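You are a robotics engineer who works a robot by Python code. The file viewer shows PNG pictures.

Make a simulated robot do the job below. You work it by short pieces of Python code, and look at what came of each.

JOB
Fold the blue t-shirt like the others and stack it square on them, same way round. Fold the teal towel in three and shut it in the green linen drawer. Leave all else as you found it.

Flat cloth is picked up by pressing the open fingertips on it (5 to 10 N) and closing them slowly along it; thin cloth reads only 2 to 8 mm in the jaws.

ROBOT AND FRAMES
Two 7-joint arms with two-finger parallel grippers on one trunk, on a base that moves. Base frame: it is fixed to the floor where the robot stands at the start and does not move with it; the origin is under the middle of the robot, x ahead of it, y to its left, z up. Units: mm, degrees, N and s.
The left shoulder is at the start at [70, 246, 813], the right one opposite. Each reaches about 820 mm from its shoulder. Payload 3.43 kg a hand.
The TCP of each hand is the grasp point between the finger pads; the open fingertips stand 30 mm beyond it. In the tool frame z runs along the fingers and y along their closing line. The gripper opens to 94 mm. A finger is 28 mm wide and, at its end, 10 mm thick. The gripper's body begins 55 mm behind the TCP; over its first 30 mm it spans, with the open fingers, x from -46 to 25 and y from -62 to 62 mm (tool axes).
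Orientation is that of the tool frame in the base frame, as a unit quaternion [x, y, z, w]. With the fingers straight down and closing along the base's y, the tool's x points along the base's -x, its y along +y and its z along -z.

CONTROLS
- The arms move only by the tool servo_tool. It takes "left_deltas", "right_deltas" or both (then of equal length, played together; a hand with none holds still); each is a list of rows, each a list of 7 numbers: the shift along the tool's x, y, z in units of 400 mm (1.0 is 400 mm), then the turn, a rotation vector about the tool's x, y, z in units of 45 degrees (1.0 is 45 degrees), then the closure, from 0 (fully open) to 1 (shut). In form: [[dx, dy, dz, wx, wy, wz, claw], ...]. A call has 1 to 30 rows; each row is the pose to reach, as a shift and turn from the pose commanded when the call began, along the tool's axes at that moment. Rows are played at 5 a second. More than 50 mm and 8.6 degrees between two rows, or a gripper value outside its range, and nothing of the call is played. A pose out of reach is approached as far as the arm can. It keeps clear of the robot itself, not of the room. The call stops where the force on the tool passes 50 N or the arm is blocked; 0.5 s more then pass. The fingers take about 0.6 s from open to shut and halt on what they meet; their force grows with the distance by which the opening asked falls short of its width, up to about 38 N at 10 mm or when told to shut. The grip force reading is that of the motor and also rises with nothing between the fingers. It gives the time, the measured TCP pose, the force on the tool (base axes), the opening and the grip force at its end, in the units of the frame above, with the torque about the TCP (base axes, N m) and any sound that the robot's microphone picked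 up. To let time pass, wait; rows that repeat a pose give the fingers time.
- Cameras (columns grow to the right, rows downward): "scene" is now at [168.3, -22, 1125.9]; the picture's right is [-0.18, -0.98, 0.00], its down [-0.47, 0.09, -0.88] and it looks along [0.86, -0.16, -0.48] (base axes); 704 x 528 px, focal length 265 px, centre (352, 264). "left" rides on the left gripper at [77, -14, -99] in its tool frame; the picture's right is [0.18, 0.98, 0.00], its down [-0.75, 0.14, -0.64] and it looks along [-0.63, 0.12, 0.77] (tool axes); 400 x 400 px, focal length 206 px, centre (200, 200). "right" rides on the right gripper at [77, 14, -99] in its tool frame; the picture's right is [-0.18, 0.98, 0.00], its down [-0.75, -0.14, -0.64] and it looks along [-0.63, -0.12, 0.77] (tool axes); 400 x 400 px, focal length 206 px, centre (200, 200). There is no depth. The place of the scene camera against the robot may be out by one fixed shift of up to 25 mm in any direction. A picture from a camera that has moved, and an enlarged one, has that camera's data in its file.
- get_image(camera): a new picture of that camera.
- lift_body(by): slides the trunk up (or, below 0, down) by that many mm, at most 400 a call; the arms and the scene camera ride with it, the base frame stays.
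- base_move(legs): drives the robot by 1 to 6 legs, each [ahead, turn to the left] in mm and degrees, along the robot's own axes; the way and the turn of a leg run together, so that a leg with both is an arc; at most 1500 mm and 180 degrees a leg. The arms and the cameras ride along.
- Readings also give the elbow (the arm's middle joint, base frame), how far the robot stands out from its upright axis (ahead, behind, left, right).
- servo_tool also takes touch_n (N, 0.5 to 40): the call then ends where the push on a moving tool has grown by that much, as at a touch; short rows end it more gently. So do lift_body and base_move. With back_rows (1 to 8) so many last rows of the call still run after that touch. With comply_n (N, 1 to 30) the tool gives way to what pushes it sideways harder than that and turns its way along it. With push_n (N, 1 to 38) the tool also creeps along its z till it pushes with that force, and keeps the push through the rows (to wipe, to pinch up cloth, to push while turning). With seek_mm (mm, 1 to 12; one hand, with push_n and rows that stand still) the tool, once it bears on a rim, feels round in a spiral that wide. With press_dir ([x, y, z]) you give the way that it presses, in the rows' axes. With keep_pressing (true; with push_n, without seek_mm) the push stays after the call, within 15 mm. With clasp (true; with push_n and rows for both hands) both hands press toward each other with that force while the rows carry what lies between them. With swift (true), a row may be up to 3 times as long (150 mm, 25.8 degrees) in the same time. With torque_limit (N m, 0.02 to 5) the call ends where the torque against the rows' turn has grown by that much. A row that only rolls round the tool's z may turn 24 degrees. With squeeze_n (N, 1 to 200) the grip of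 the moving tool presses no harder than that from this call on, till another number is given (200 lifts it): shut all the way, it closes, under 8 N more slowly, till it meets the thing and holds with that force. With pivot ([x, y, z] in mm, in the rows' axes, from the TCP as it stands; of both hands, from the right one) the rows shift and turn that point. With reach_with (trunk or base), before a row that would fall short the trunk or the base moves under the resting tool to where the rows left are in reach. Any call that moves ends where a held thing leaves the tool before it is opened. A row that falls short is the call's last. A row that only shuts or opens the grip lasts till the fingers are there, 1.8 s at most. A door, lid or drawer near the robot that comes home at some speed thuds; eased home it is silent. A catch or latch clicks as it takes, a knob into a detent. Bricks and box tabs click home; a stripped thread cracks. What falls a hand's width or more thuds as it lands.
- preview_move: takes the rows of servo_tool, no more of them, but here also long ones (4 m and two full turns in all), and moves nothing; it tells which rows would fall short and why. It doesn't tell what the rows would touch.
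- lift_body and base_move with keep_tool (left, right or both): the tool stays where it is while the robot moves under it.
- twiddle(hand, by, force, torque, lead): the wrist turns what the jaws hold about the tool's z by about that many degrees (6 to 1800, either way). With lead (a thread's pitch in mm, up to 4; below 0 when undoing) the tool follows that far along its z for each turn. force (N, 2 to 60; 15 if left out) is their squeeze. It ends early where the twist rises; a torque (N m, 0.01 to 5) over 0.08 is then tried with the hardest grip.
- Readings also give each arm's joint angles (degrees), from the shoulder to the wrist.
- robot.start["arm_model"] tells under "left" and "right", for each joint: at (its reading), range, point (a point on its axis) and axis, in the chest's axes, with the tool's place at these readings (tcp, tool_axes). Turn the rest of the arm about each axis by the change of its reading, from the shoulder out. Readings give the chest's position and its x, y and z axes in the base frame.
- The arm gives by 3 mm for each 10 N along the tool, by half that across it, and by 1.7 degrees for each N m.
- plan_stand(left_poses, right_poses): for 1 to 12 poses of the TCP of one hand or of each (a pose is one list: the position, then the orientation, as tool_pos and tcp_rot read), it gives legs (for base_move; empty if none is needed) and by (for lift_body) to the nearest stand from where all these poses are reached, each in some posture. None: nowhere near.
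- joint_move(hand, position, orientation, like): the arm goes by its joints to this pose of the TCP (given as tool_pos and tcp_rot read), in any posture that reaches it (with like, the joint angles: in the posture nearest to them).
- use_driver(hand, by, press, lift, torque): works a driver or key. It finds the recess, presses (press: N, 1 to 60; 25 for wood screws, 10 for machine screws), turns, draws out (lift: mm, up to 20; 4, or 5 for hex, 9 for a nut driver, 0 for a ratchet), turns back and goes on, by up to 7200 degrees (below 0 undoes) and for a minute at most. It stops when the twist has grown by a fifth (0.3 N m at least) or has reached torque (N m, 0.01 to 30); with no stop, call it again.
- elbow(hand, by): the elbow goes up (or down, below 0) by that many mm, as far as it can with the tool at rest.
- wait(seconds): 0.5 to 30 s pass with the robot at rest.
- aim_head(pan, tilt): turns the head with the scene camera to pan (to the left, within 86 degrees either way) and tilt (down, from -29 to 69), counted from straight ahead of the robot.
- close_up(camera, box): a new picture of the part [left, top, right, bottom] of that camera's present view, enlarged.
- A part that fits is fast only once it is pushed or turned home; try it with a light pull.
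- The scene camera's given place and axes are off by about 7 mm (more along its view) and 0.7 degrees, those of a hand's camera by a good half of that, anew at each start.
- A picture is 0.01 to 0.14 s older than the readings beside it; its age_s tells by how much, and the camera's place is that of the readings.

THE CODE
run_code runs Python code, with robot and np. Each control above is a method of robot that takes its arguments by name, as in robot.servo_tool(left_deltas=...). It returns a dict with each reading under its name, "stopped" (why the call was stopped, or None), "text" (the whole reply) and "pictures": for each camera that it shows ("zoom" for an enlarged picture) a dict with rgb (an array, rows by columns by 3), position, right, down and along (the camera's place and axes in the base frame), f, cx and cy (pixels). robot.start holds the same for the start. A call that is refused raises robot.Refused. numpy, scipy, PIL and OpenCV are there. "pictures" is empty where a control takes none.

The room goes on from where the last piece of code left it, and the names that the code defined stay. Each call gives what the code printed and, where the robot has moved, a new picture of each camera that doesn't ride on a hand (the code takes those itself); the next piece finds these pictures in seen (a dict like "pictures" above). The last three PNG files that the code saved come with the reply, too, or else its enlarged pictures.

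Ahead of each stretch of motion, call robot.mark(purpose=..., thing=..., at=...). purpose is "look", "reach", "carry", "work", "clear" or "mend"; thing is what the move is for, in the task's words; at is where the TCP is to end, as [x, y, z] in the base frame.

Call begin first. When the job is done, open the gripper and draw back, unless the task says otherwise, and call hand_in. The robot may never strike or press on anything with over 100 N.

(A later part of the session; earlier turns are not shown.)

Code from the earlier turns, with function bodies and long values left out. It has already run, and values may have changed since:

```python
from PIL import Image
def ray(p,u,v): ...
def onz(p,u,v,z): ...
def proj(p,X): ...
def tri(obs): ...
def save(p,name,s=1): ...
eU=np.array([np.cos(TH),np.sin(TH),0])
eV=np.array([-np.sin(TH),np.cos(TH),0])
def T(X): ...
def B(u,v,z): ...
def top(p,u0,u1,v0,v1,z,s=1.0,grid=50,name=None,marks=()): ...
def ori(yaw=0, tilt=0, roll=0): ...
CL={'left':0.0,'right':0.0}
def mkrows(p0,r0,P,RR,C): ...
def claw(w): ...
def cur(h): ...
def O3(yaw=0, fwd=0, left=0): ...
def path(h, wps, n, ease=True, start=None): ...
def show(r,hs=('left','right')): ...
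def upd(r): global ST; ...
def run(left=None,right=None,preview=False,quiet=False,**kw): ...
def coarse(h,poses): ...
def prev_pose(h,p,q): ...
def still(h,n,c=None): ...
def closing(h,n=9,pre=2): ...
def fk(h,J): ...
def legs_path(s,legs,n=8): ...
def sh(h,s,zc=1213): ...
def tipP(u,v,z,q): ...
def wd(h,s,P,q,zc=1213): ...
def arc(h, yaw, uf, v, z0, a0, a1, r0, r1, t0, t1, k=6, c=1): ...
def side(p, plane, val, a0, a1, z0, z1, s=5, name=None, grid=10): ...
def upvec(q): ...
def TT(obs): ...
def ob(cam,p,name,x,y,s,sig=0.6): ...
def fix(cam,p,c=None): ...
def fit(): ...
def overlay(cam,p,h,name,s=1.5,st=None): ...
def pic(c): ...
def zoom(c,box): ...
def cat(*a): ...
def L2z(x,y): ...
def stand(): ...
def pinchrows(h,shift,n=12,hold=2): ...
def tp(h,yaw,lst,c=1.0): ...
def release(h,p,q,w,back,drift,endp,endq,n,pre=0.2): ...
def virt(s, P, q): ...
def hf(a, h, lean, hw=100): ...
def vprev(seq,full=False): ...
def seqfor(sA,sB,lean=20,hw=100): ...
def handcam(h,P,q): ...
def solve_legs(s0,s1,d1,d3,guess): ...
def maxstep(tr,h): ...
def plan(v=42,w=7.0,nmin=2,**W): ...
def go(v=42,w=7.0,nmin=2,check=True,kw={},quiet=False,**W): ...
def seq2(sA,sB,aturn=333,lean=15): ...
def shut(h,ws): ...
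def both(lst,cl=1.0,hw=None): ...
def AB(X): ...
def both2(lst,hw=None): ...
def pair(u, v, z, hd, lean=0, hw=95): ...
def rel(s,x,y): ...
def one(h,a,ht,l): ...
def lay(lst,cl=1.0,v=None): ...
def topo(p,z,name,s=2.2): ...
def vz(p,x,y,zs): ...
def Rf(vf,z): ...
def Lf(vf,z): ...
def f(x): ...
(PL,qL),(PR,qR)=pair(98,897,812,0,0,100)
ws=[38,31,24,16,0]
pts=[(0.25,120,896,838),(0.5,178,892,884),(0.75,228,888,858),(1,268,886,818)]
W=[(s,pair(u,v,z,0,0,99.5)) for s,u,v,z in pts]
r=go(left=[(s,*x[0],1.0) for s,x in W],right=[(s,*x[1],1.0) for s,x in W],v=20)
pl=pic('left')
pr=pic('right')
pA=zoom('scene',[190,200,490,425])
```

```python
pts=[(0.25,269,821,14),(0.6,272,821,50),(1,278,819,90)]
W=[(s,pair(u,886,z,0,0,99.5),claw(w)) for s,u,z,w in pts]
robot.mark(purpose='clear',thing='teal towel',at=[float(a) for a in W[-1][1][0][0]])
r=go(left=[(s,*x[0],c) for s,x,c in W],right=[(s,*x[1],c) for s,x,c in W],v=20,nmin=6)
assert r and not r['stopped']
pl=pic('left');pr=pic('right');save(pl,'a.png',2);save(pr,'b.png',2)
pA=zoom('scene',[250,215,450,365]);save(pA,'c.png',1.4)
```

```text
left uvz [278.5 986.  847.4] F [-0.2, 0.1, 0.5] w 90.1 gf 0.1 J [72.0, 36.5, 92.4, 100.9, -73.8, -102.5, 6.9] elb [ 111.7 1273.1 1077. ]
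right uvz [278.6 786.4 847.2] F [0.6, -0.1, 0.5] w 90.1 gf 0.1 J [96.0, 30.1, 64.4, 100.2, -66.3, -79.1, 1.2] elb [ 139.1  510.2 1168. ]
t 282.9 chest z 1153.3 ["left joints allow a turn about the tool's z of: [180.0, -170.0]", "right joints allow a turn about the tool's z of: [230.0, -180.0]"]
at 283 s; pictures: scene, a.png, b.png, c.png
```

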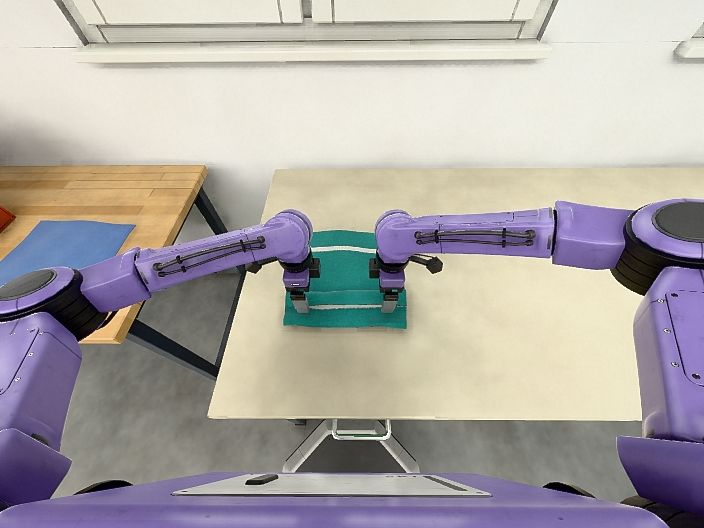

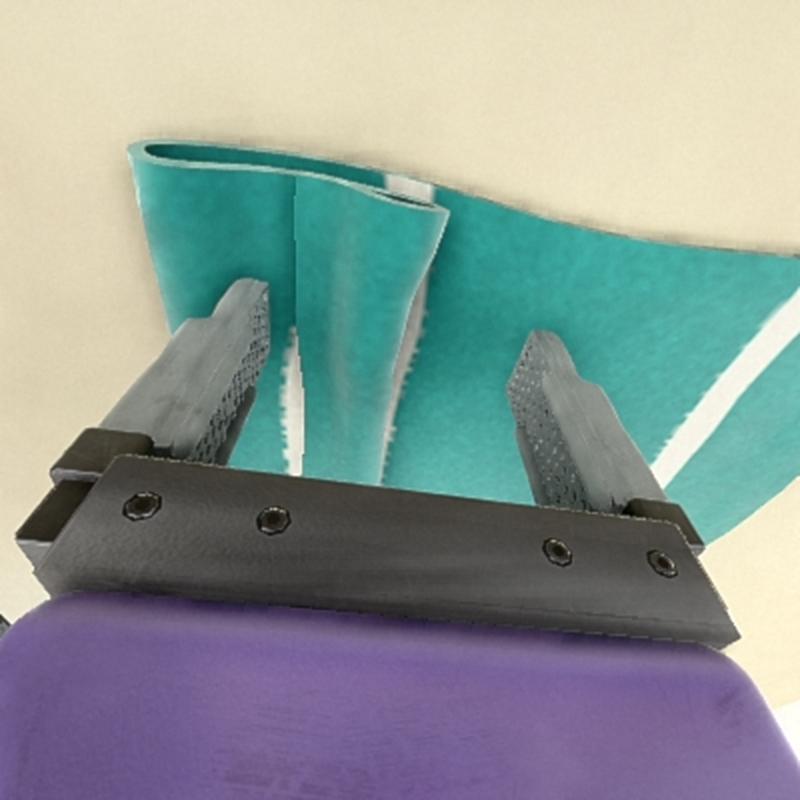

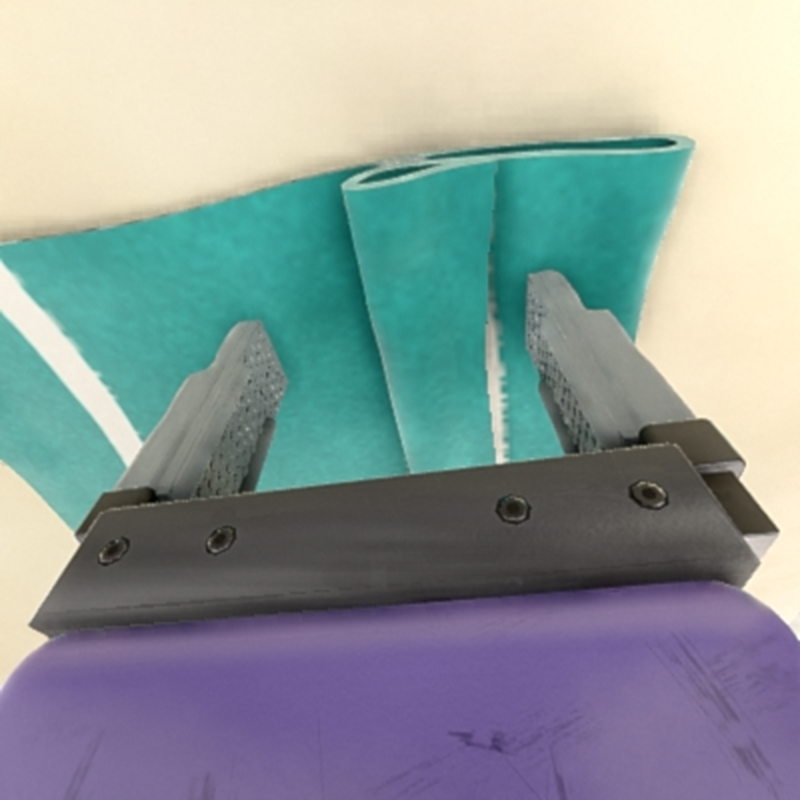

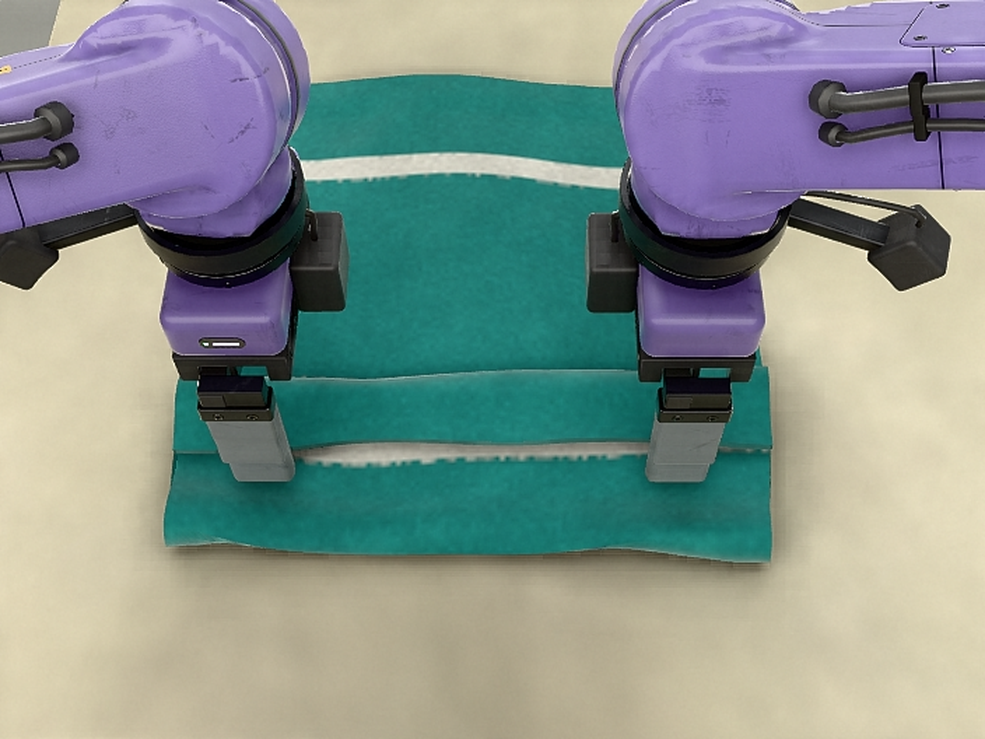

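```python
robot.mark(purpose='work',thing='teal towel',at=[float(a) for a in B(380,986,841)])
def down(dz,h): return [[0,0,dz*f/400,0,0,0,CL[h]] for f in (0.5,1,1,1)]
r=upd(robot.servo_tool(left_deltas=down(6.7,'left'),right_deltas=down(6.7,'right')));show(r)
pl=zoom('left',[60,60,260,260]);pr=zoom('right',[140,60,340,260]);save(pl,'a.png',2);save(pr,'b.png',2)
```

```text
left uvz [278.6 985.8 840.9] F [0.1, -0.2, 0.6] w 90.1 gf 0.1 J [71.5, 36.3, 92.0, 100.5, -74.7, -101.6, 6.4] elb [ 111.9 1272.1 1075. ]
right uvz [278.9 786.5 840.9] F [0.4, 0.5, 0.4] w 90.1 gf 0.1 J [95.4, 29.8, 64.0, 99.6, -67.0, -78.4, 1.0] elb [ 139.5  512.4 1165. ]
t 283.7 chest z 1153.3 ["left joints allow a turn about the tool's z of: [180.0, -170.0]", "right joints allow a turn about the tool's z of: [230.0, -180.0]"]
at 284 s; pictures: scene, a.png, b.png
```

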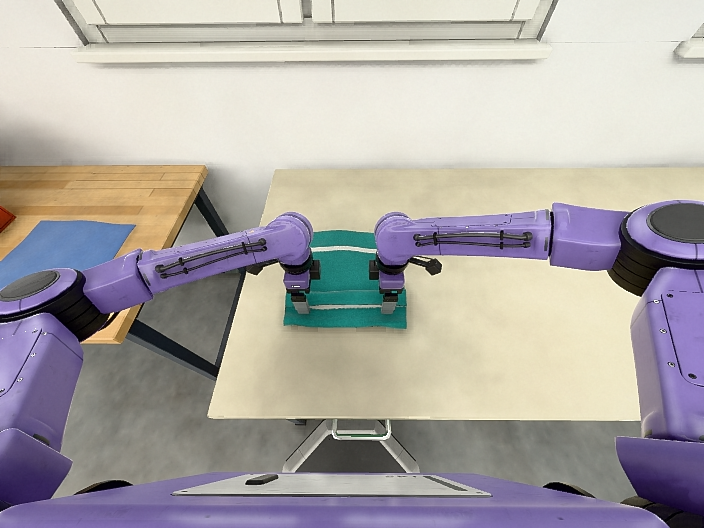

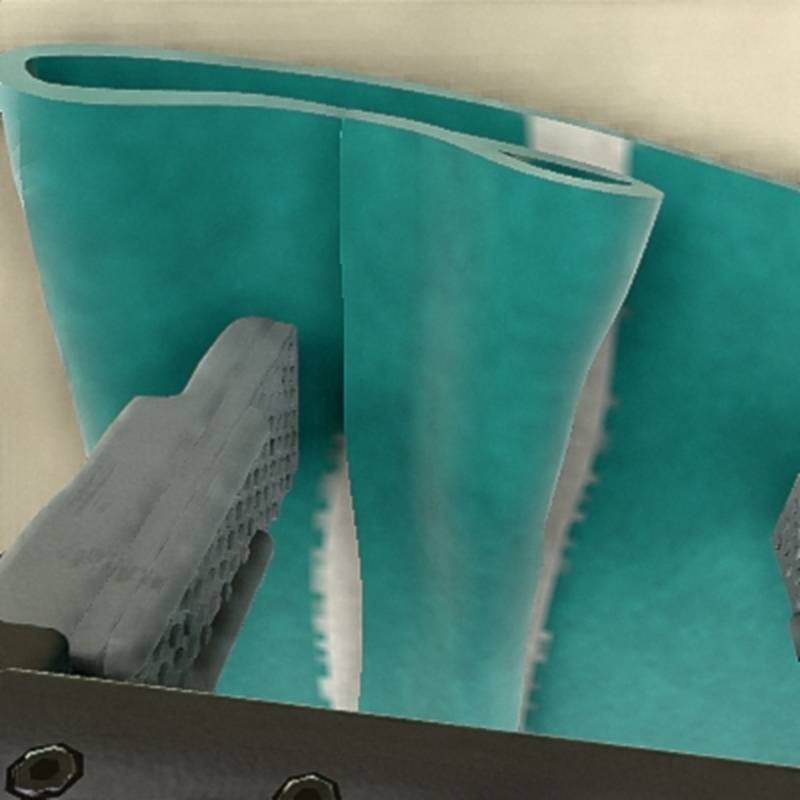

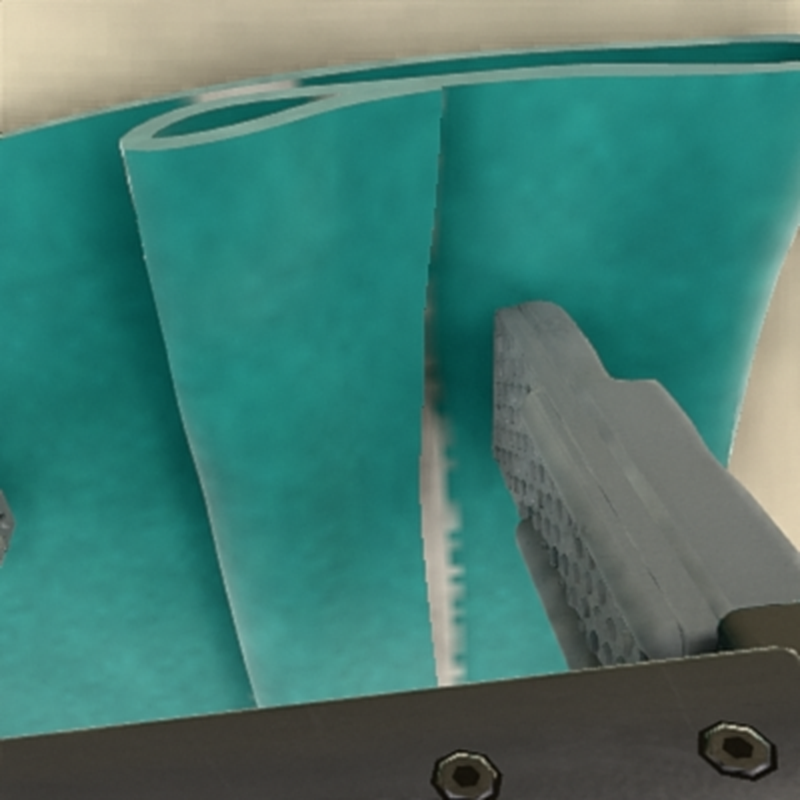

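```python
W=[(s,pair(u,886,z,0,0,99.5)) for s,u,z in [(0.15,284,809.2),(1,335,809.2)]]
r=go(left=[(s,*x[0],CL['left']) for s,x in W],right=[(s,*x[1],CL['right']) for s,x in W],v=12)
assert r and not r['stopped']
pl=pic('left');pr=pic('right');save(pl,'a.png',2);save(pr,'b.png',2)
pA=zoom('scene',[250,215,450,365]);save(pA,'c.png',1.4)
```

```text
left uvz [334.5 985.5 839.5] F [-0.5, -1.0, 0.6] w 90.1 gf 0.5 J [71.8, 30.4, 94.3, 86.5, -74.1, -101.0, -2.4] elb [ 126.2 1245.9 1072. ]
right uvz [334.6 786.4 839.1] F [-0.3, -0.2, 0.4] w 90.1 gf 0.2 J [92.6, 24.9, 66.4, 85.2, -62.5, -80.4, -8.0] elb [ 149.8  535.8 1153. ]
t 285.5 chest z 1152.4 ["left joints allow a turn about the tool's z of: [170.0, -180.0]", "right joints allow a turn about the tool's z of: [230.0, -170.0]"]
at 286 s; pictures: scene, a.png, b.png, c.png
```

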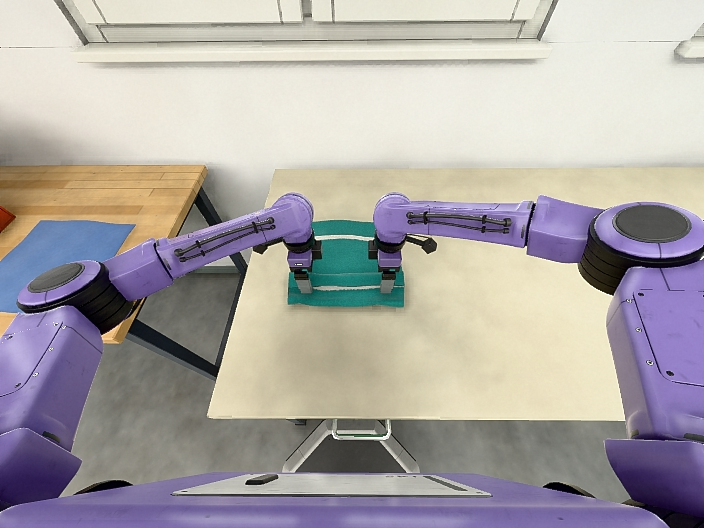

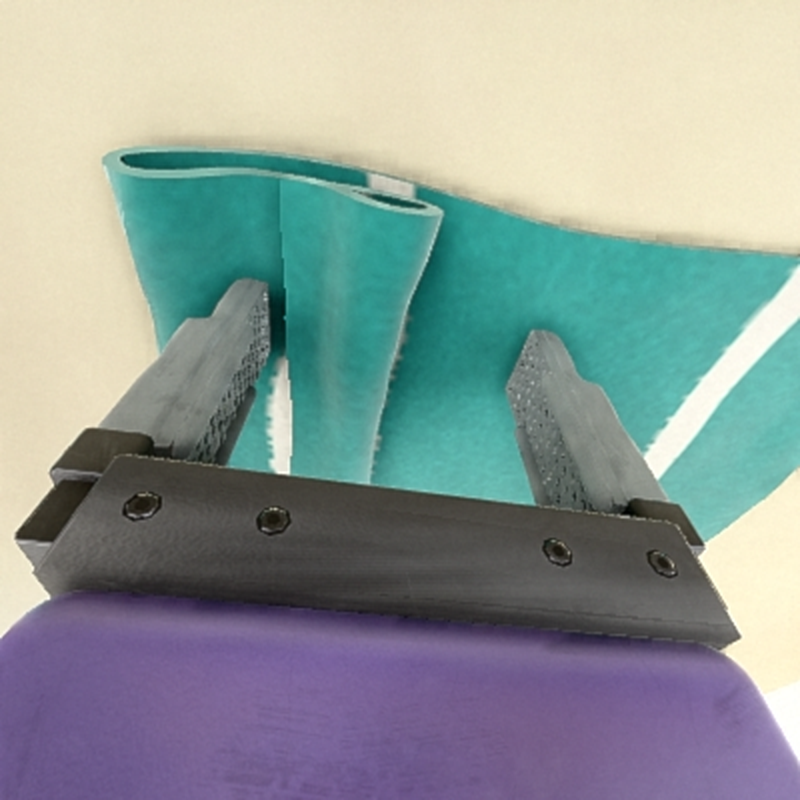

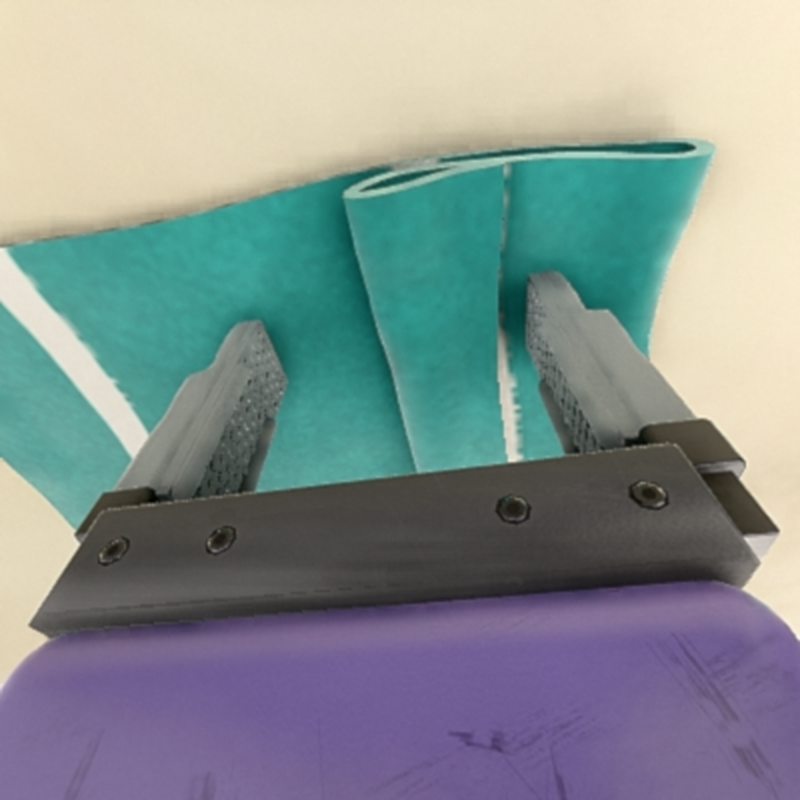

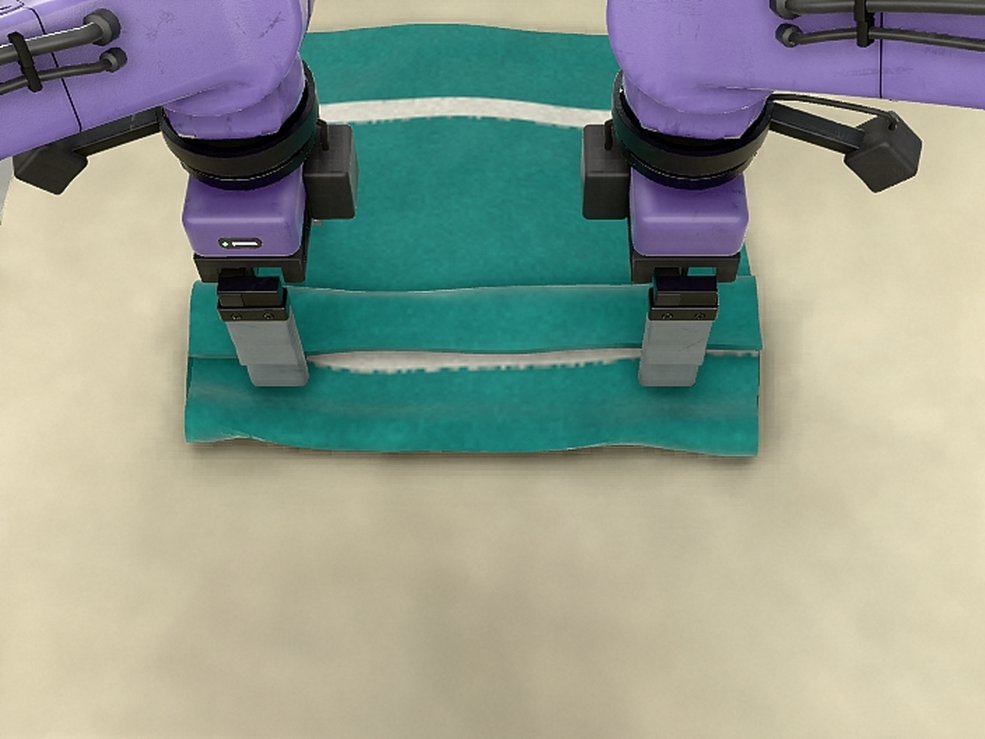

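```python
robot.mark(purpose='mend',thing='teal towel',at=[float(a) for a in B(275,986,838)])
W=[(s,pair(u,886,z,0,0,99.5)) for s,u,z in [(0.12,333,807.8),(1,272,807.8)]]
r=go(left=[(s,*x[0],CL['left']) for s,x in W],right=[(s,*x[1],CL['right']) for s,x in W],v=12)
assert r and not r['stopped']
pl=pic('left');pr=pic('right');save(pl,'a.png',2);save(pr,'b.png',2)
pA=zoom('scene',[250,215,450,365]);save(pA,'c.png',1.4)
```

```text
left uvz [272.3 985.5 838.4] F [0.8, -0.9, 1.3] w 90.1 gf 0.1 J [71.4, 36.9, 91.4, 102.1, -75.7, -101.0, 6.7] elb [ 109.9 1275.7 1074. ]
right uvz [272.6 786.3 837.8] F [1.7, -0.6, 1.5] w 89.7 gf 0.0 J [95.5, 30.1, 63.5, 100.9, -67.8, -77.8, 1.9] elb [ 139.1  510.2 1165. ]
t 287.3 chest z 1152.8 ["left joints allow a turn about the tool's z of: [180.0, -170.0]", "right joints allow a turn about the tool's z of: [230.0, -180.0]"]
at 287 s; pictures: scene, a.png, b.png, c.png
```

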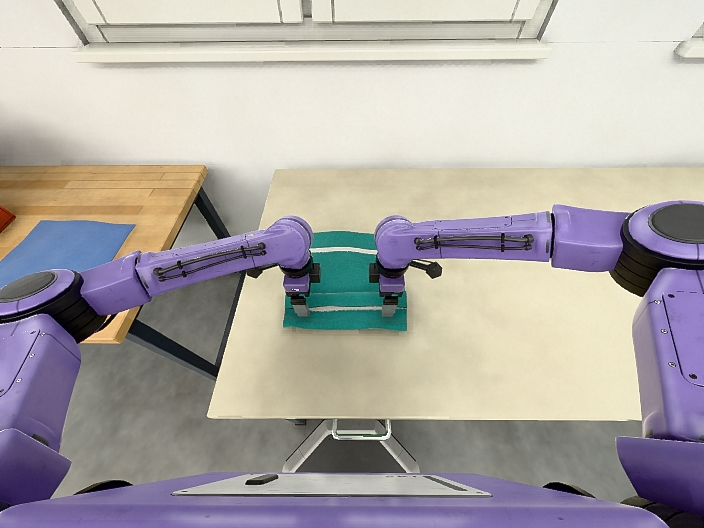

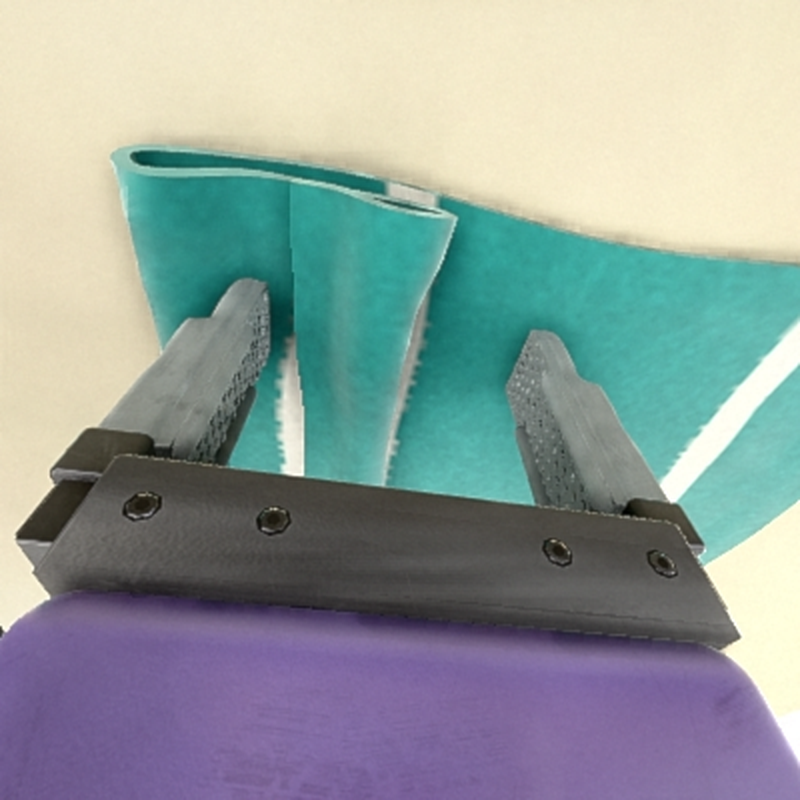

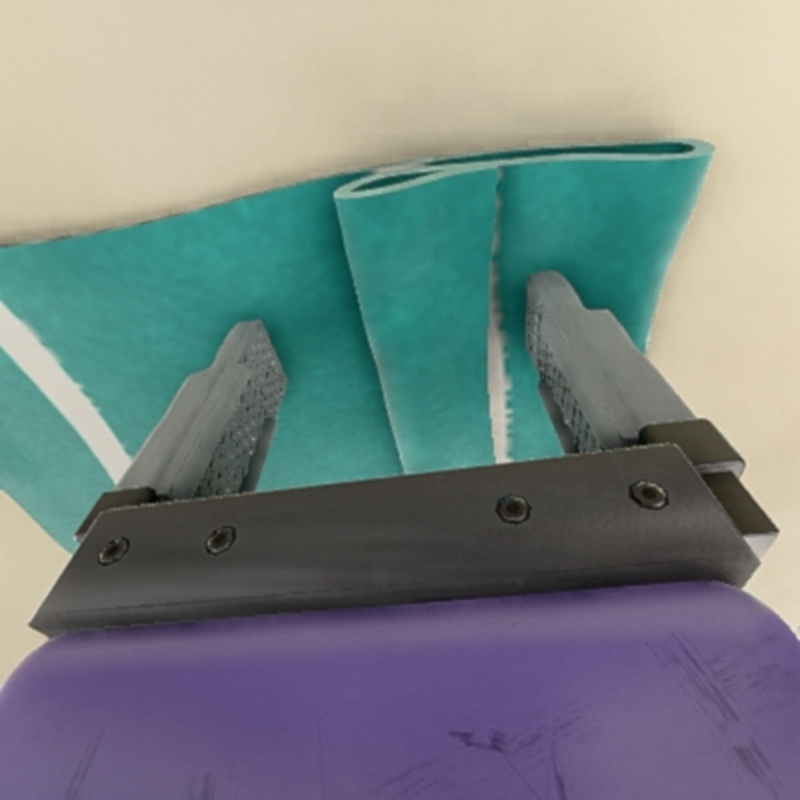

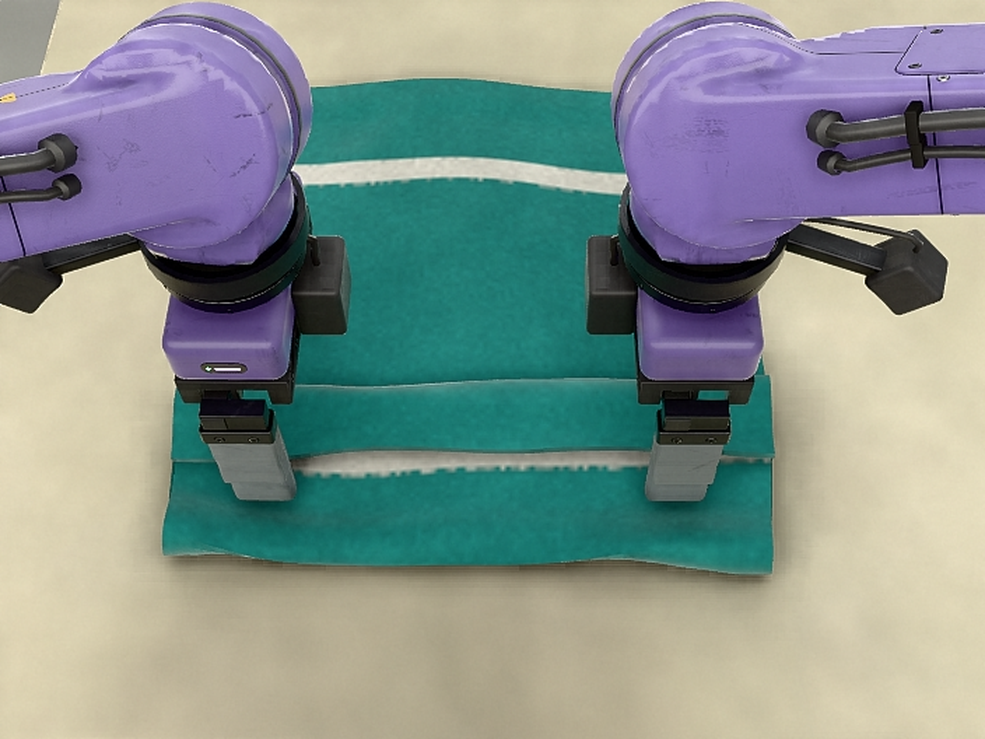

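```python
zl=zoom('left',[40,60,260,280]);zr=zoom('right',[150,60,370,280])
a=top(zl,170,330,900,1060,812,4,grid=10);b=top(zr,170,330,715,875,812,4,grid=10)
im=Image.new('RGB',(1280,640));im.paste(a,(0,0));im.paste(b,(640,0));im.save('a.png')
top(pA,150,510,700,1070,810,2.8,name='b.png',grid=25)
```

```text
at 287 s; pictures: a.png, b.png
```

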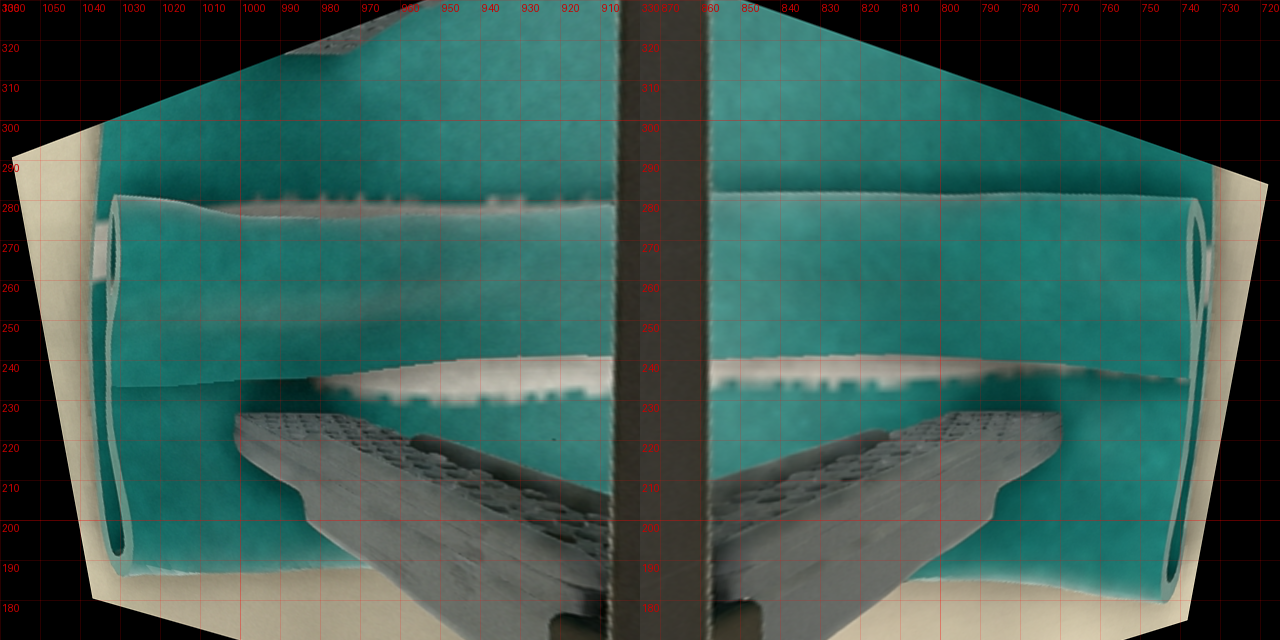

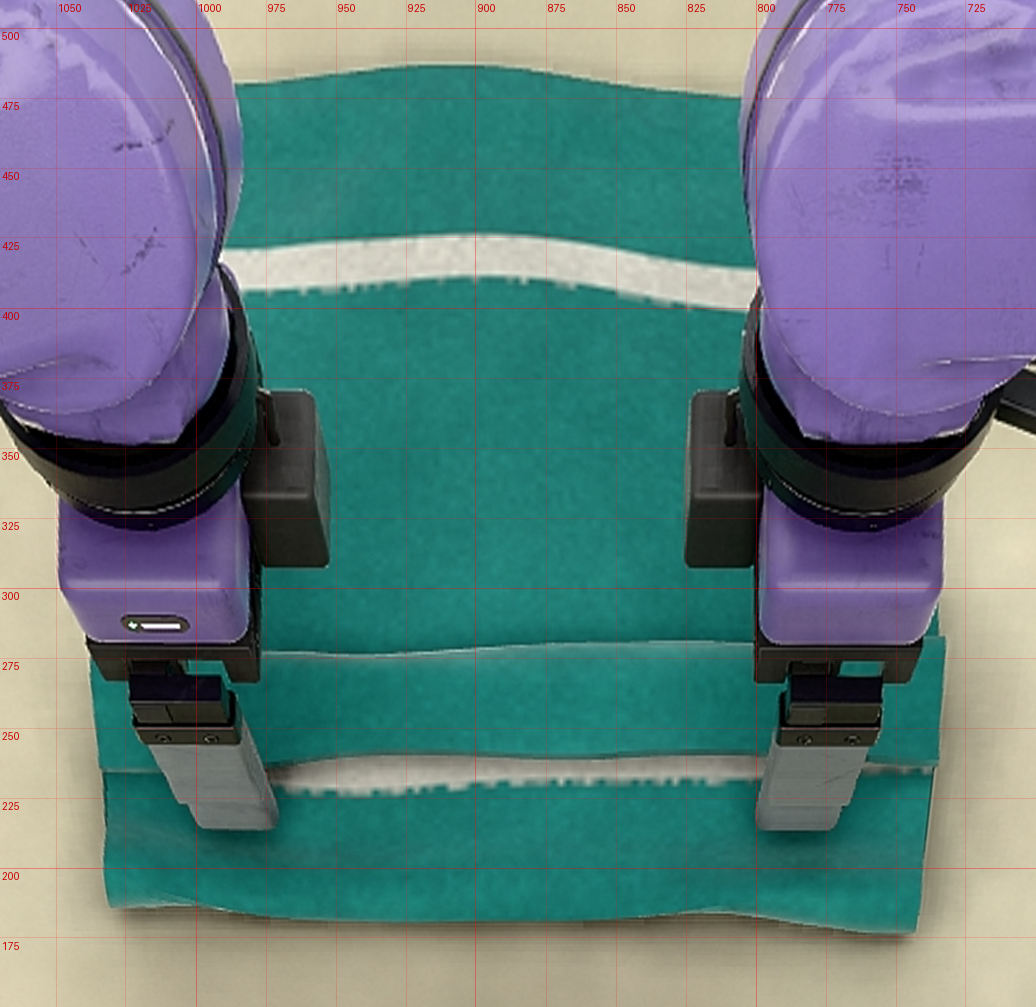

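```python
def spread(E,w,a,yaw,sg=1):
    # E: (u,v,z) of the holding fingertip; sg=+1: the other finger lies at +u and is raised by the lean a
    q=O3(yaw,sg*a);ar=np.radians(a)
    c=np.array(E,float)+(w/2+8)*np.array([sg*np.cos(ar),0,np.sin(ar)])
    return tipP(c[0],c[1],c[2],q),q,claw(w)
robot.mark(purpose='mend',thing='teal towel',at=[float(a) for a in B(222,986,838)])
def wp(v,u,yaw,h):
    P,q=cur(h)
    return [(0.2,P+[0,0,16],q,CL[h]),(0.55,*spread((u+2,v,828),25,2,yaw)),(0.8,*spread((u,v,824),0,3,yaw)),(1,*spread((u,v,812),0,3,yaw))]
r=go(left=wp(983,213,-90,'left'),right=wp(789,216,90,'right'),v=20,nmin=9)
assert r and not r['stopped']
r=upd(robot.servo_tool(left_deltas=still('left',5),right_deltas=still('right',5),push_n=5));show(r)
pl=pic('left');pr=pic('right');save(pl,'a.png',2);save(pr,'b.png',2)
```

```text
left uvz [220.  983.4 842. ] F [0.1, -1.0, 0.6] w 0.0 gf 26.1 J [70.1, 41.9, 90.1, 115.7, -80.6, -100.8, 15.8] elb [  95.  1296.6 1073. ]
right uvz [222.4 789.2 842.1] F [0.3, -0.2, 0.7] w 0.0 gf 29.6 J [97.7, 33.2, 61.6, 114.0, -75.5, -76.6, 13.0] elb [ 131.6  495.7 1173. ]
t 289.5 chest z 1152.8 ["left joints allow a turn about the tool's z of: [190.0, -160.0]", "right joints allow a turn about the tool's z of: [220.0, -190.0]"]
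left uvz [219.7 983.2 837.4] F [0.0, -0.7, 4.5] w 0.0 gf 25.9 J [69.7, 41.8, 89.7, 115.3, -81.5, -100.0, 15.4] elb [  94.1 1296.3 1071. ]
right uvz [222.2 789.3 837.9] F [0.4, -0.1, 2.9] w 0.0 gf 29.3 J [97.3, 33.0, 61.3, 113.5, -76.1, -76.0, 12.9] elb [ 132.3  496.9 1171. ]
t 290.7 chest z 1152.9 ["left joints allow a turn about the tool's z of: [190.0, -160.0]", "right joints allow a turn about the tool's z of: [220.0, -190.0]"]
at 291 s; pictures: scene, a.png, b.png
```

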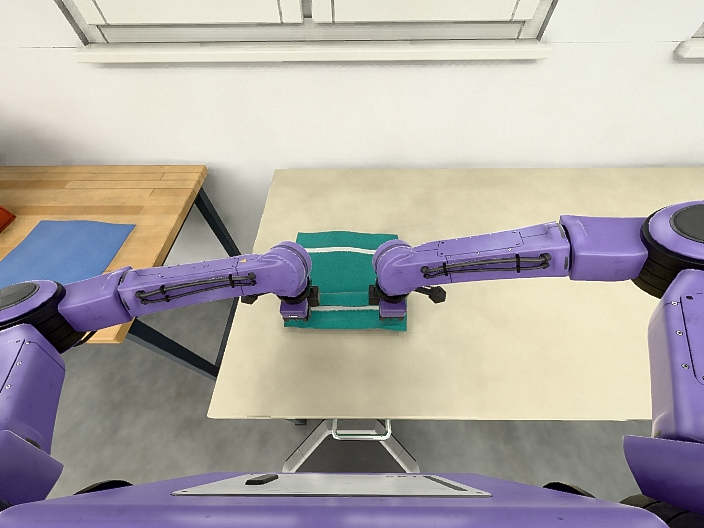

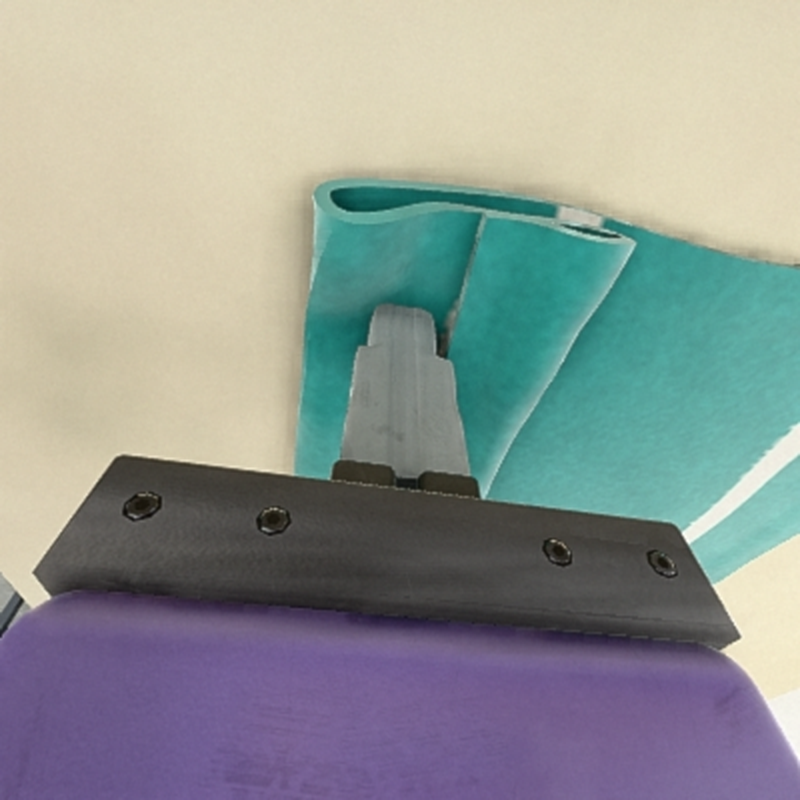

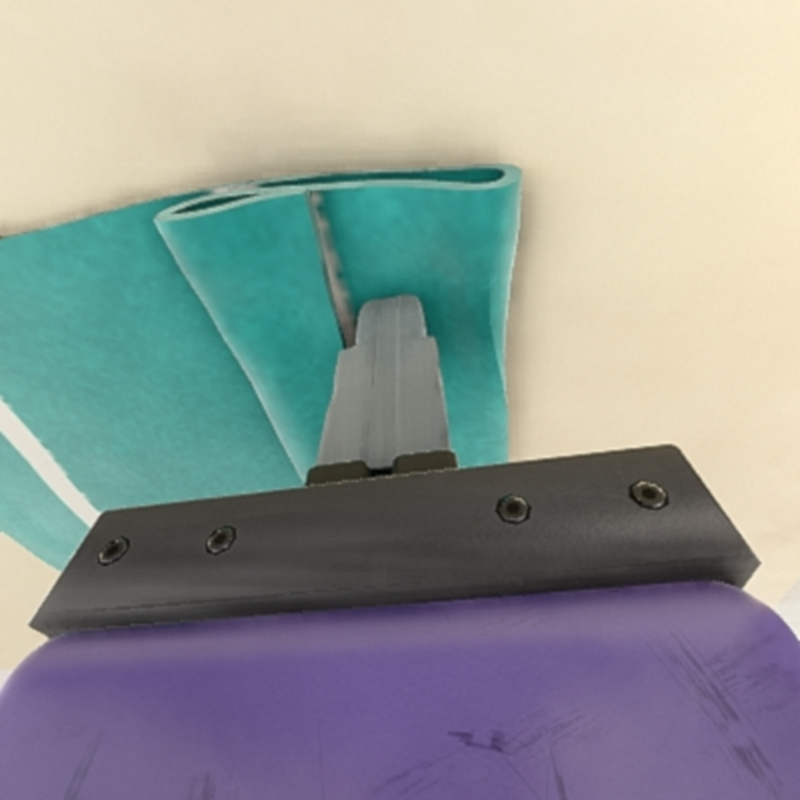

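```python
def Eof(h,w,a,sg=1):
    P,q=cur(h);t=T(P+q.apply([0,0,30]));ar=np.radians(a)
    return t-(w/2+8)*np.array([sg*np.cos(ar),0,np.sin(ar)])
def spreadrun(w0,w1,a0,a1,sg=1,dz=(0,0),n=10,gain=None):
    tr={}
    for (h,yaw),d in zip((('left',-90),('right',90)),dz):
        E=Eof(h,w0,a0,sg)-[0,0,d];ps=[]
        for w in np.linspace(w0,w1,n+1)[1:]:
            f=(w-w0)/(w1-w0);rise=(1-f)*(w0+16)*np.sin(np.radians(a0))+f*(w1+16)*np.sin(np.radians(a1))
            ps.append(spread(E,w,np.degrees(np.arcsin(rise/(w+16))),yaw,sg))
        tr[h]=([p[0] for p in ps],[p[1] for p in ps],[float(np.clip(p[2],0,1)) for p in ps])
    return run(**tr)
robot.mark(purpose='work',thing='teal towel',at=[float(a) for a in B(268,986,839)])
r=spreadrun(0,94,3,1.2,dz=(0.2,0.7))
pl=pic('left');pr=pic('right');save(pl,'a.png',2);save(pr,'b.png',2)
pA=zoom('scene',[250,215,450,365]);save(pA,'c.png',1.4)
```

```text
left uvz [266.2 982.8 838.8] F [-0.9, -0.3, 2.3] w 93.9 gf 0.0 J [71.0, 37.4, 91.7, 104.1, -76.9, -100.8, 8.6] elb [ 108.5 1277.4 1071. ]
right uvz [269.  789.9 838.6] F [-1.0, -0.2, 2.5] w 93.5 gf 0.0 J [95.8, 30.1, 63.5, 102.2, -69.0, -77.4, 3.1] elb [ 139.1  510.2 1165. ]
t 293.3 chest z 1150.9 ["left joints allow a turn about the tool's z of: [180.0, -170.0]", "right joints allow a turn about the tool's z of: [230.0, -180.0]"]
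at 293 s; pictures: scene, a.png, b.png, c.png
```

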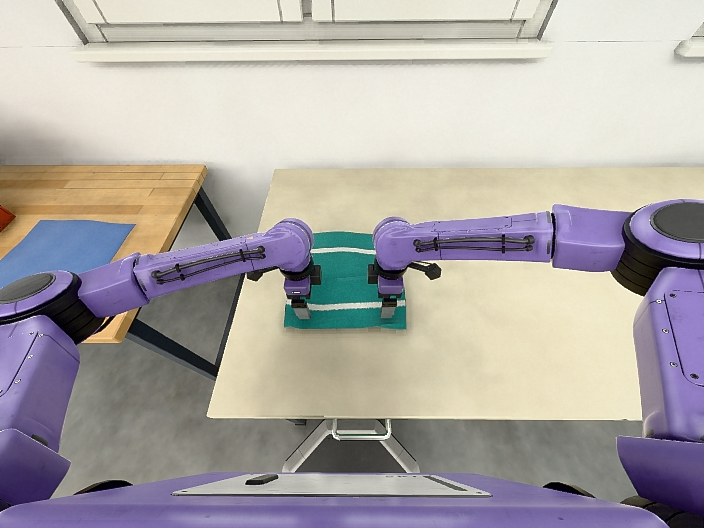

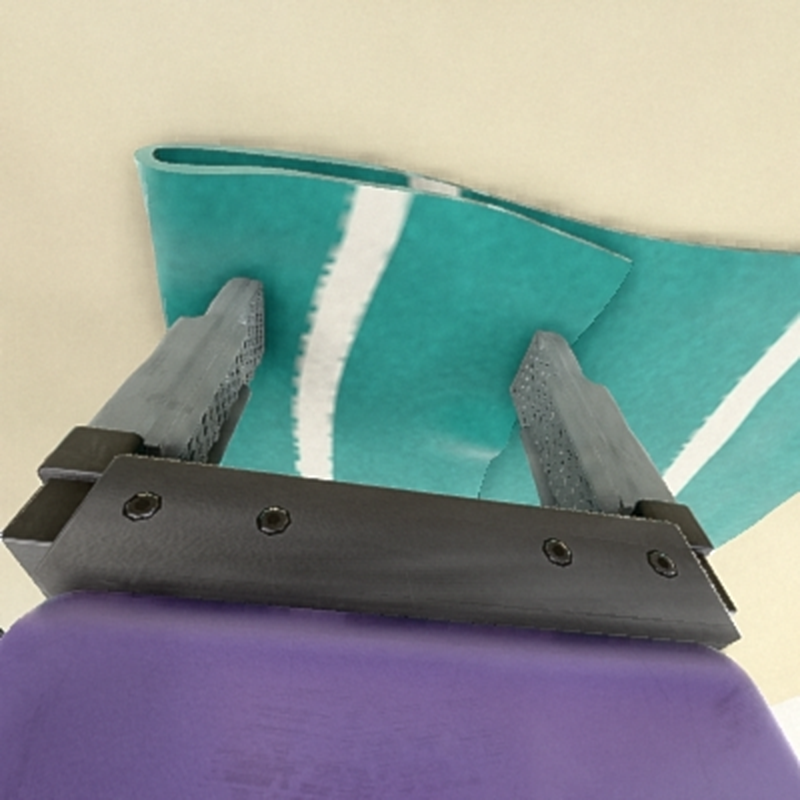

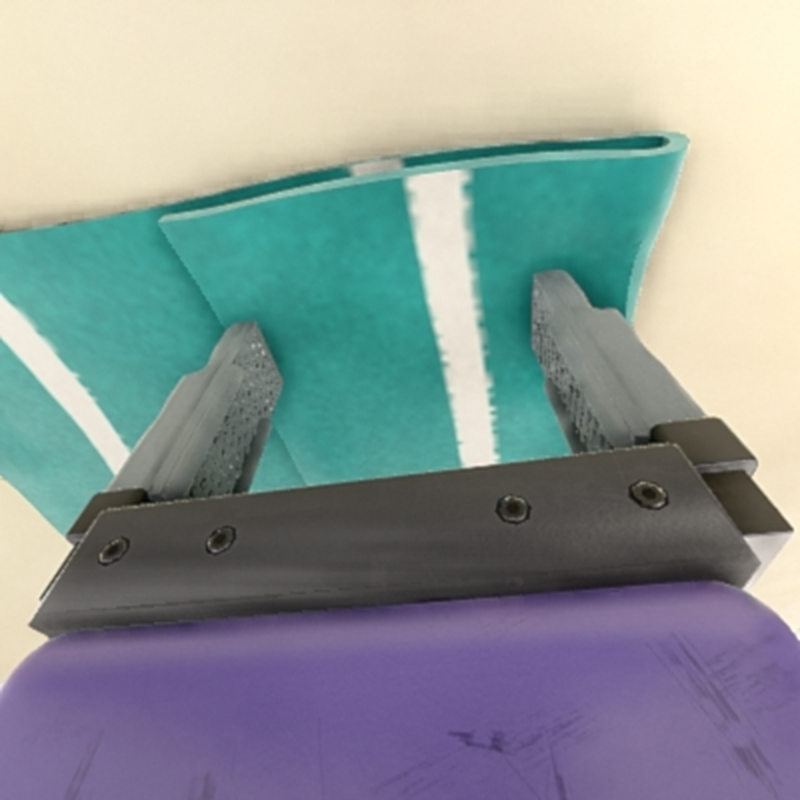

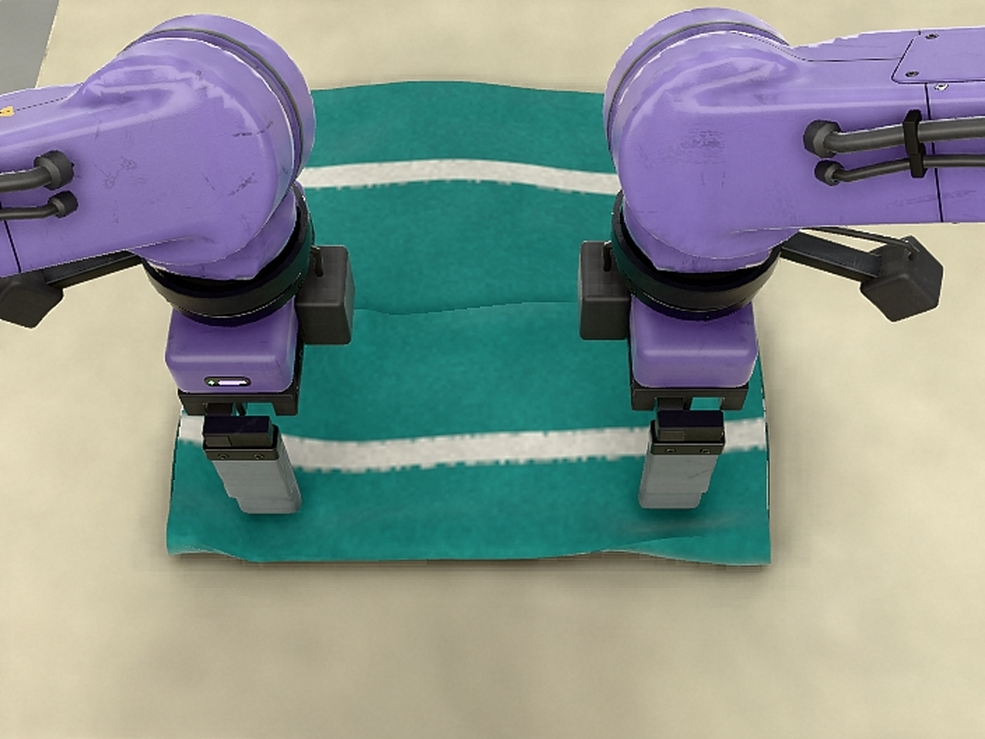

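```python
robot.mark(purpose='reach',thing='teal towel',at=[float(a) for a in B(445,986,842)])
qL=O3(-90);qR=O3(90)
PL,_=cur('left');PR,_=cur('right')
r=go(left=[(0.2,PL+[0,0,24],qL,0),(0.6,B(360,985,880),qL,claw(60)),(1,B(445,986,853),qL,claw(47))],
     right=[(0.2,PR+[0,0,24],qR,0),(0.6,B(358,788,880),qR,claw(60)),(1,B(442,786,853),qR,claw(47))],v=35)
assert r and not r['stopped']
zl=pic('left');zr=pic('right')
a=top(zl,300,520,900,1060,804,4,grid=10);b=top(zr,300,520,715,875,804,4,grid=10)
im=Image.new('RGB',(1280,880));im.paste(a,(0,0));im.paste(b,(640,0));im.save('a.png')
pA=zoom('scene',[250,215,450,365]);top(pA,150,510,700,1070,807,2.8,name='b.png',grid=25)
```

```text
left uvz [446.1 986.6 851.8] F [-0.4, -0.5, 1.0] w 46.0 gf 0.0 J [75.3, 10.7, 98.9, 45.6, -73.1, -101.3, -24.5] elb [ 155.  1150.1 1084. ]
right uvz [442.8 785.3 852.8] F [0.7, 0.0, 0.0] w 46.0 gf 0.1 J [86.7, 9.1, 72.4, 46.6, -53.9, -88.4, -27.6] elb [ 165.   614.4 1127. ]
t 295.7 chest z 1152.7 ["left joints allow a turn about the tool's z of: [150.0, -200.0]", "right joints allow a turn about the tool's z of: [210.0, -150.0]"]
at 296 s; pictures: scene, a.png, b.png
```

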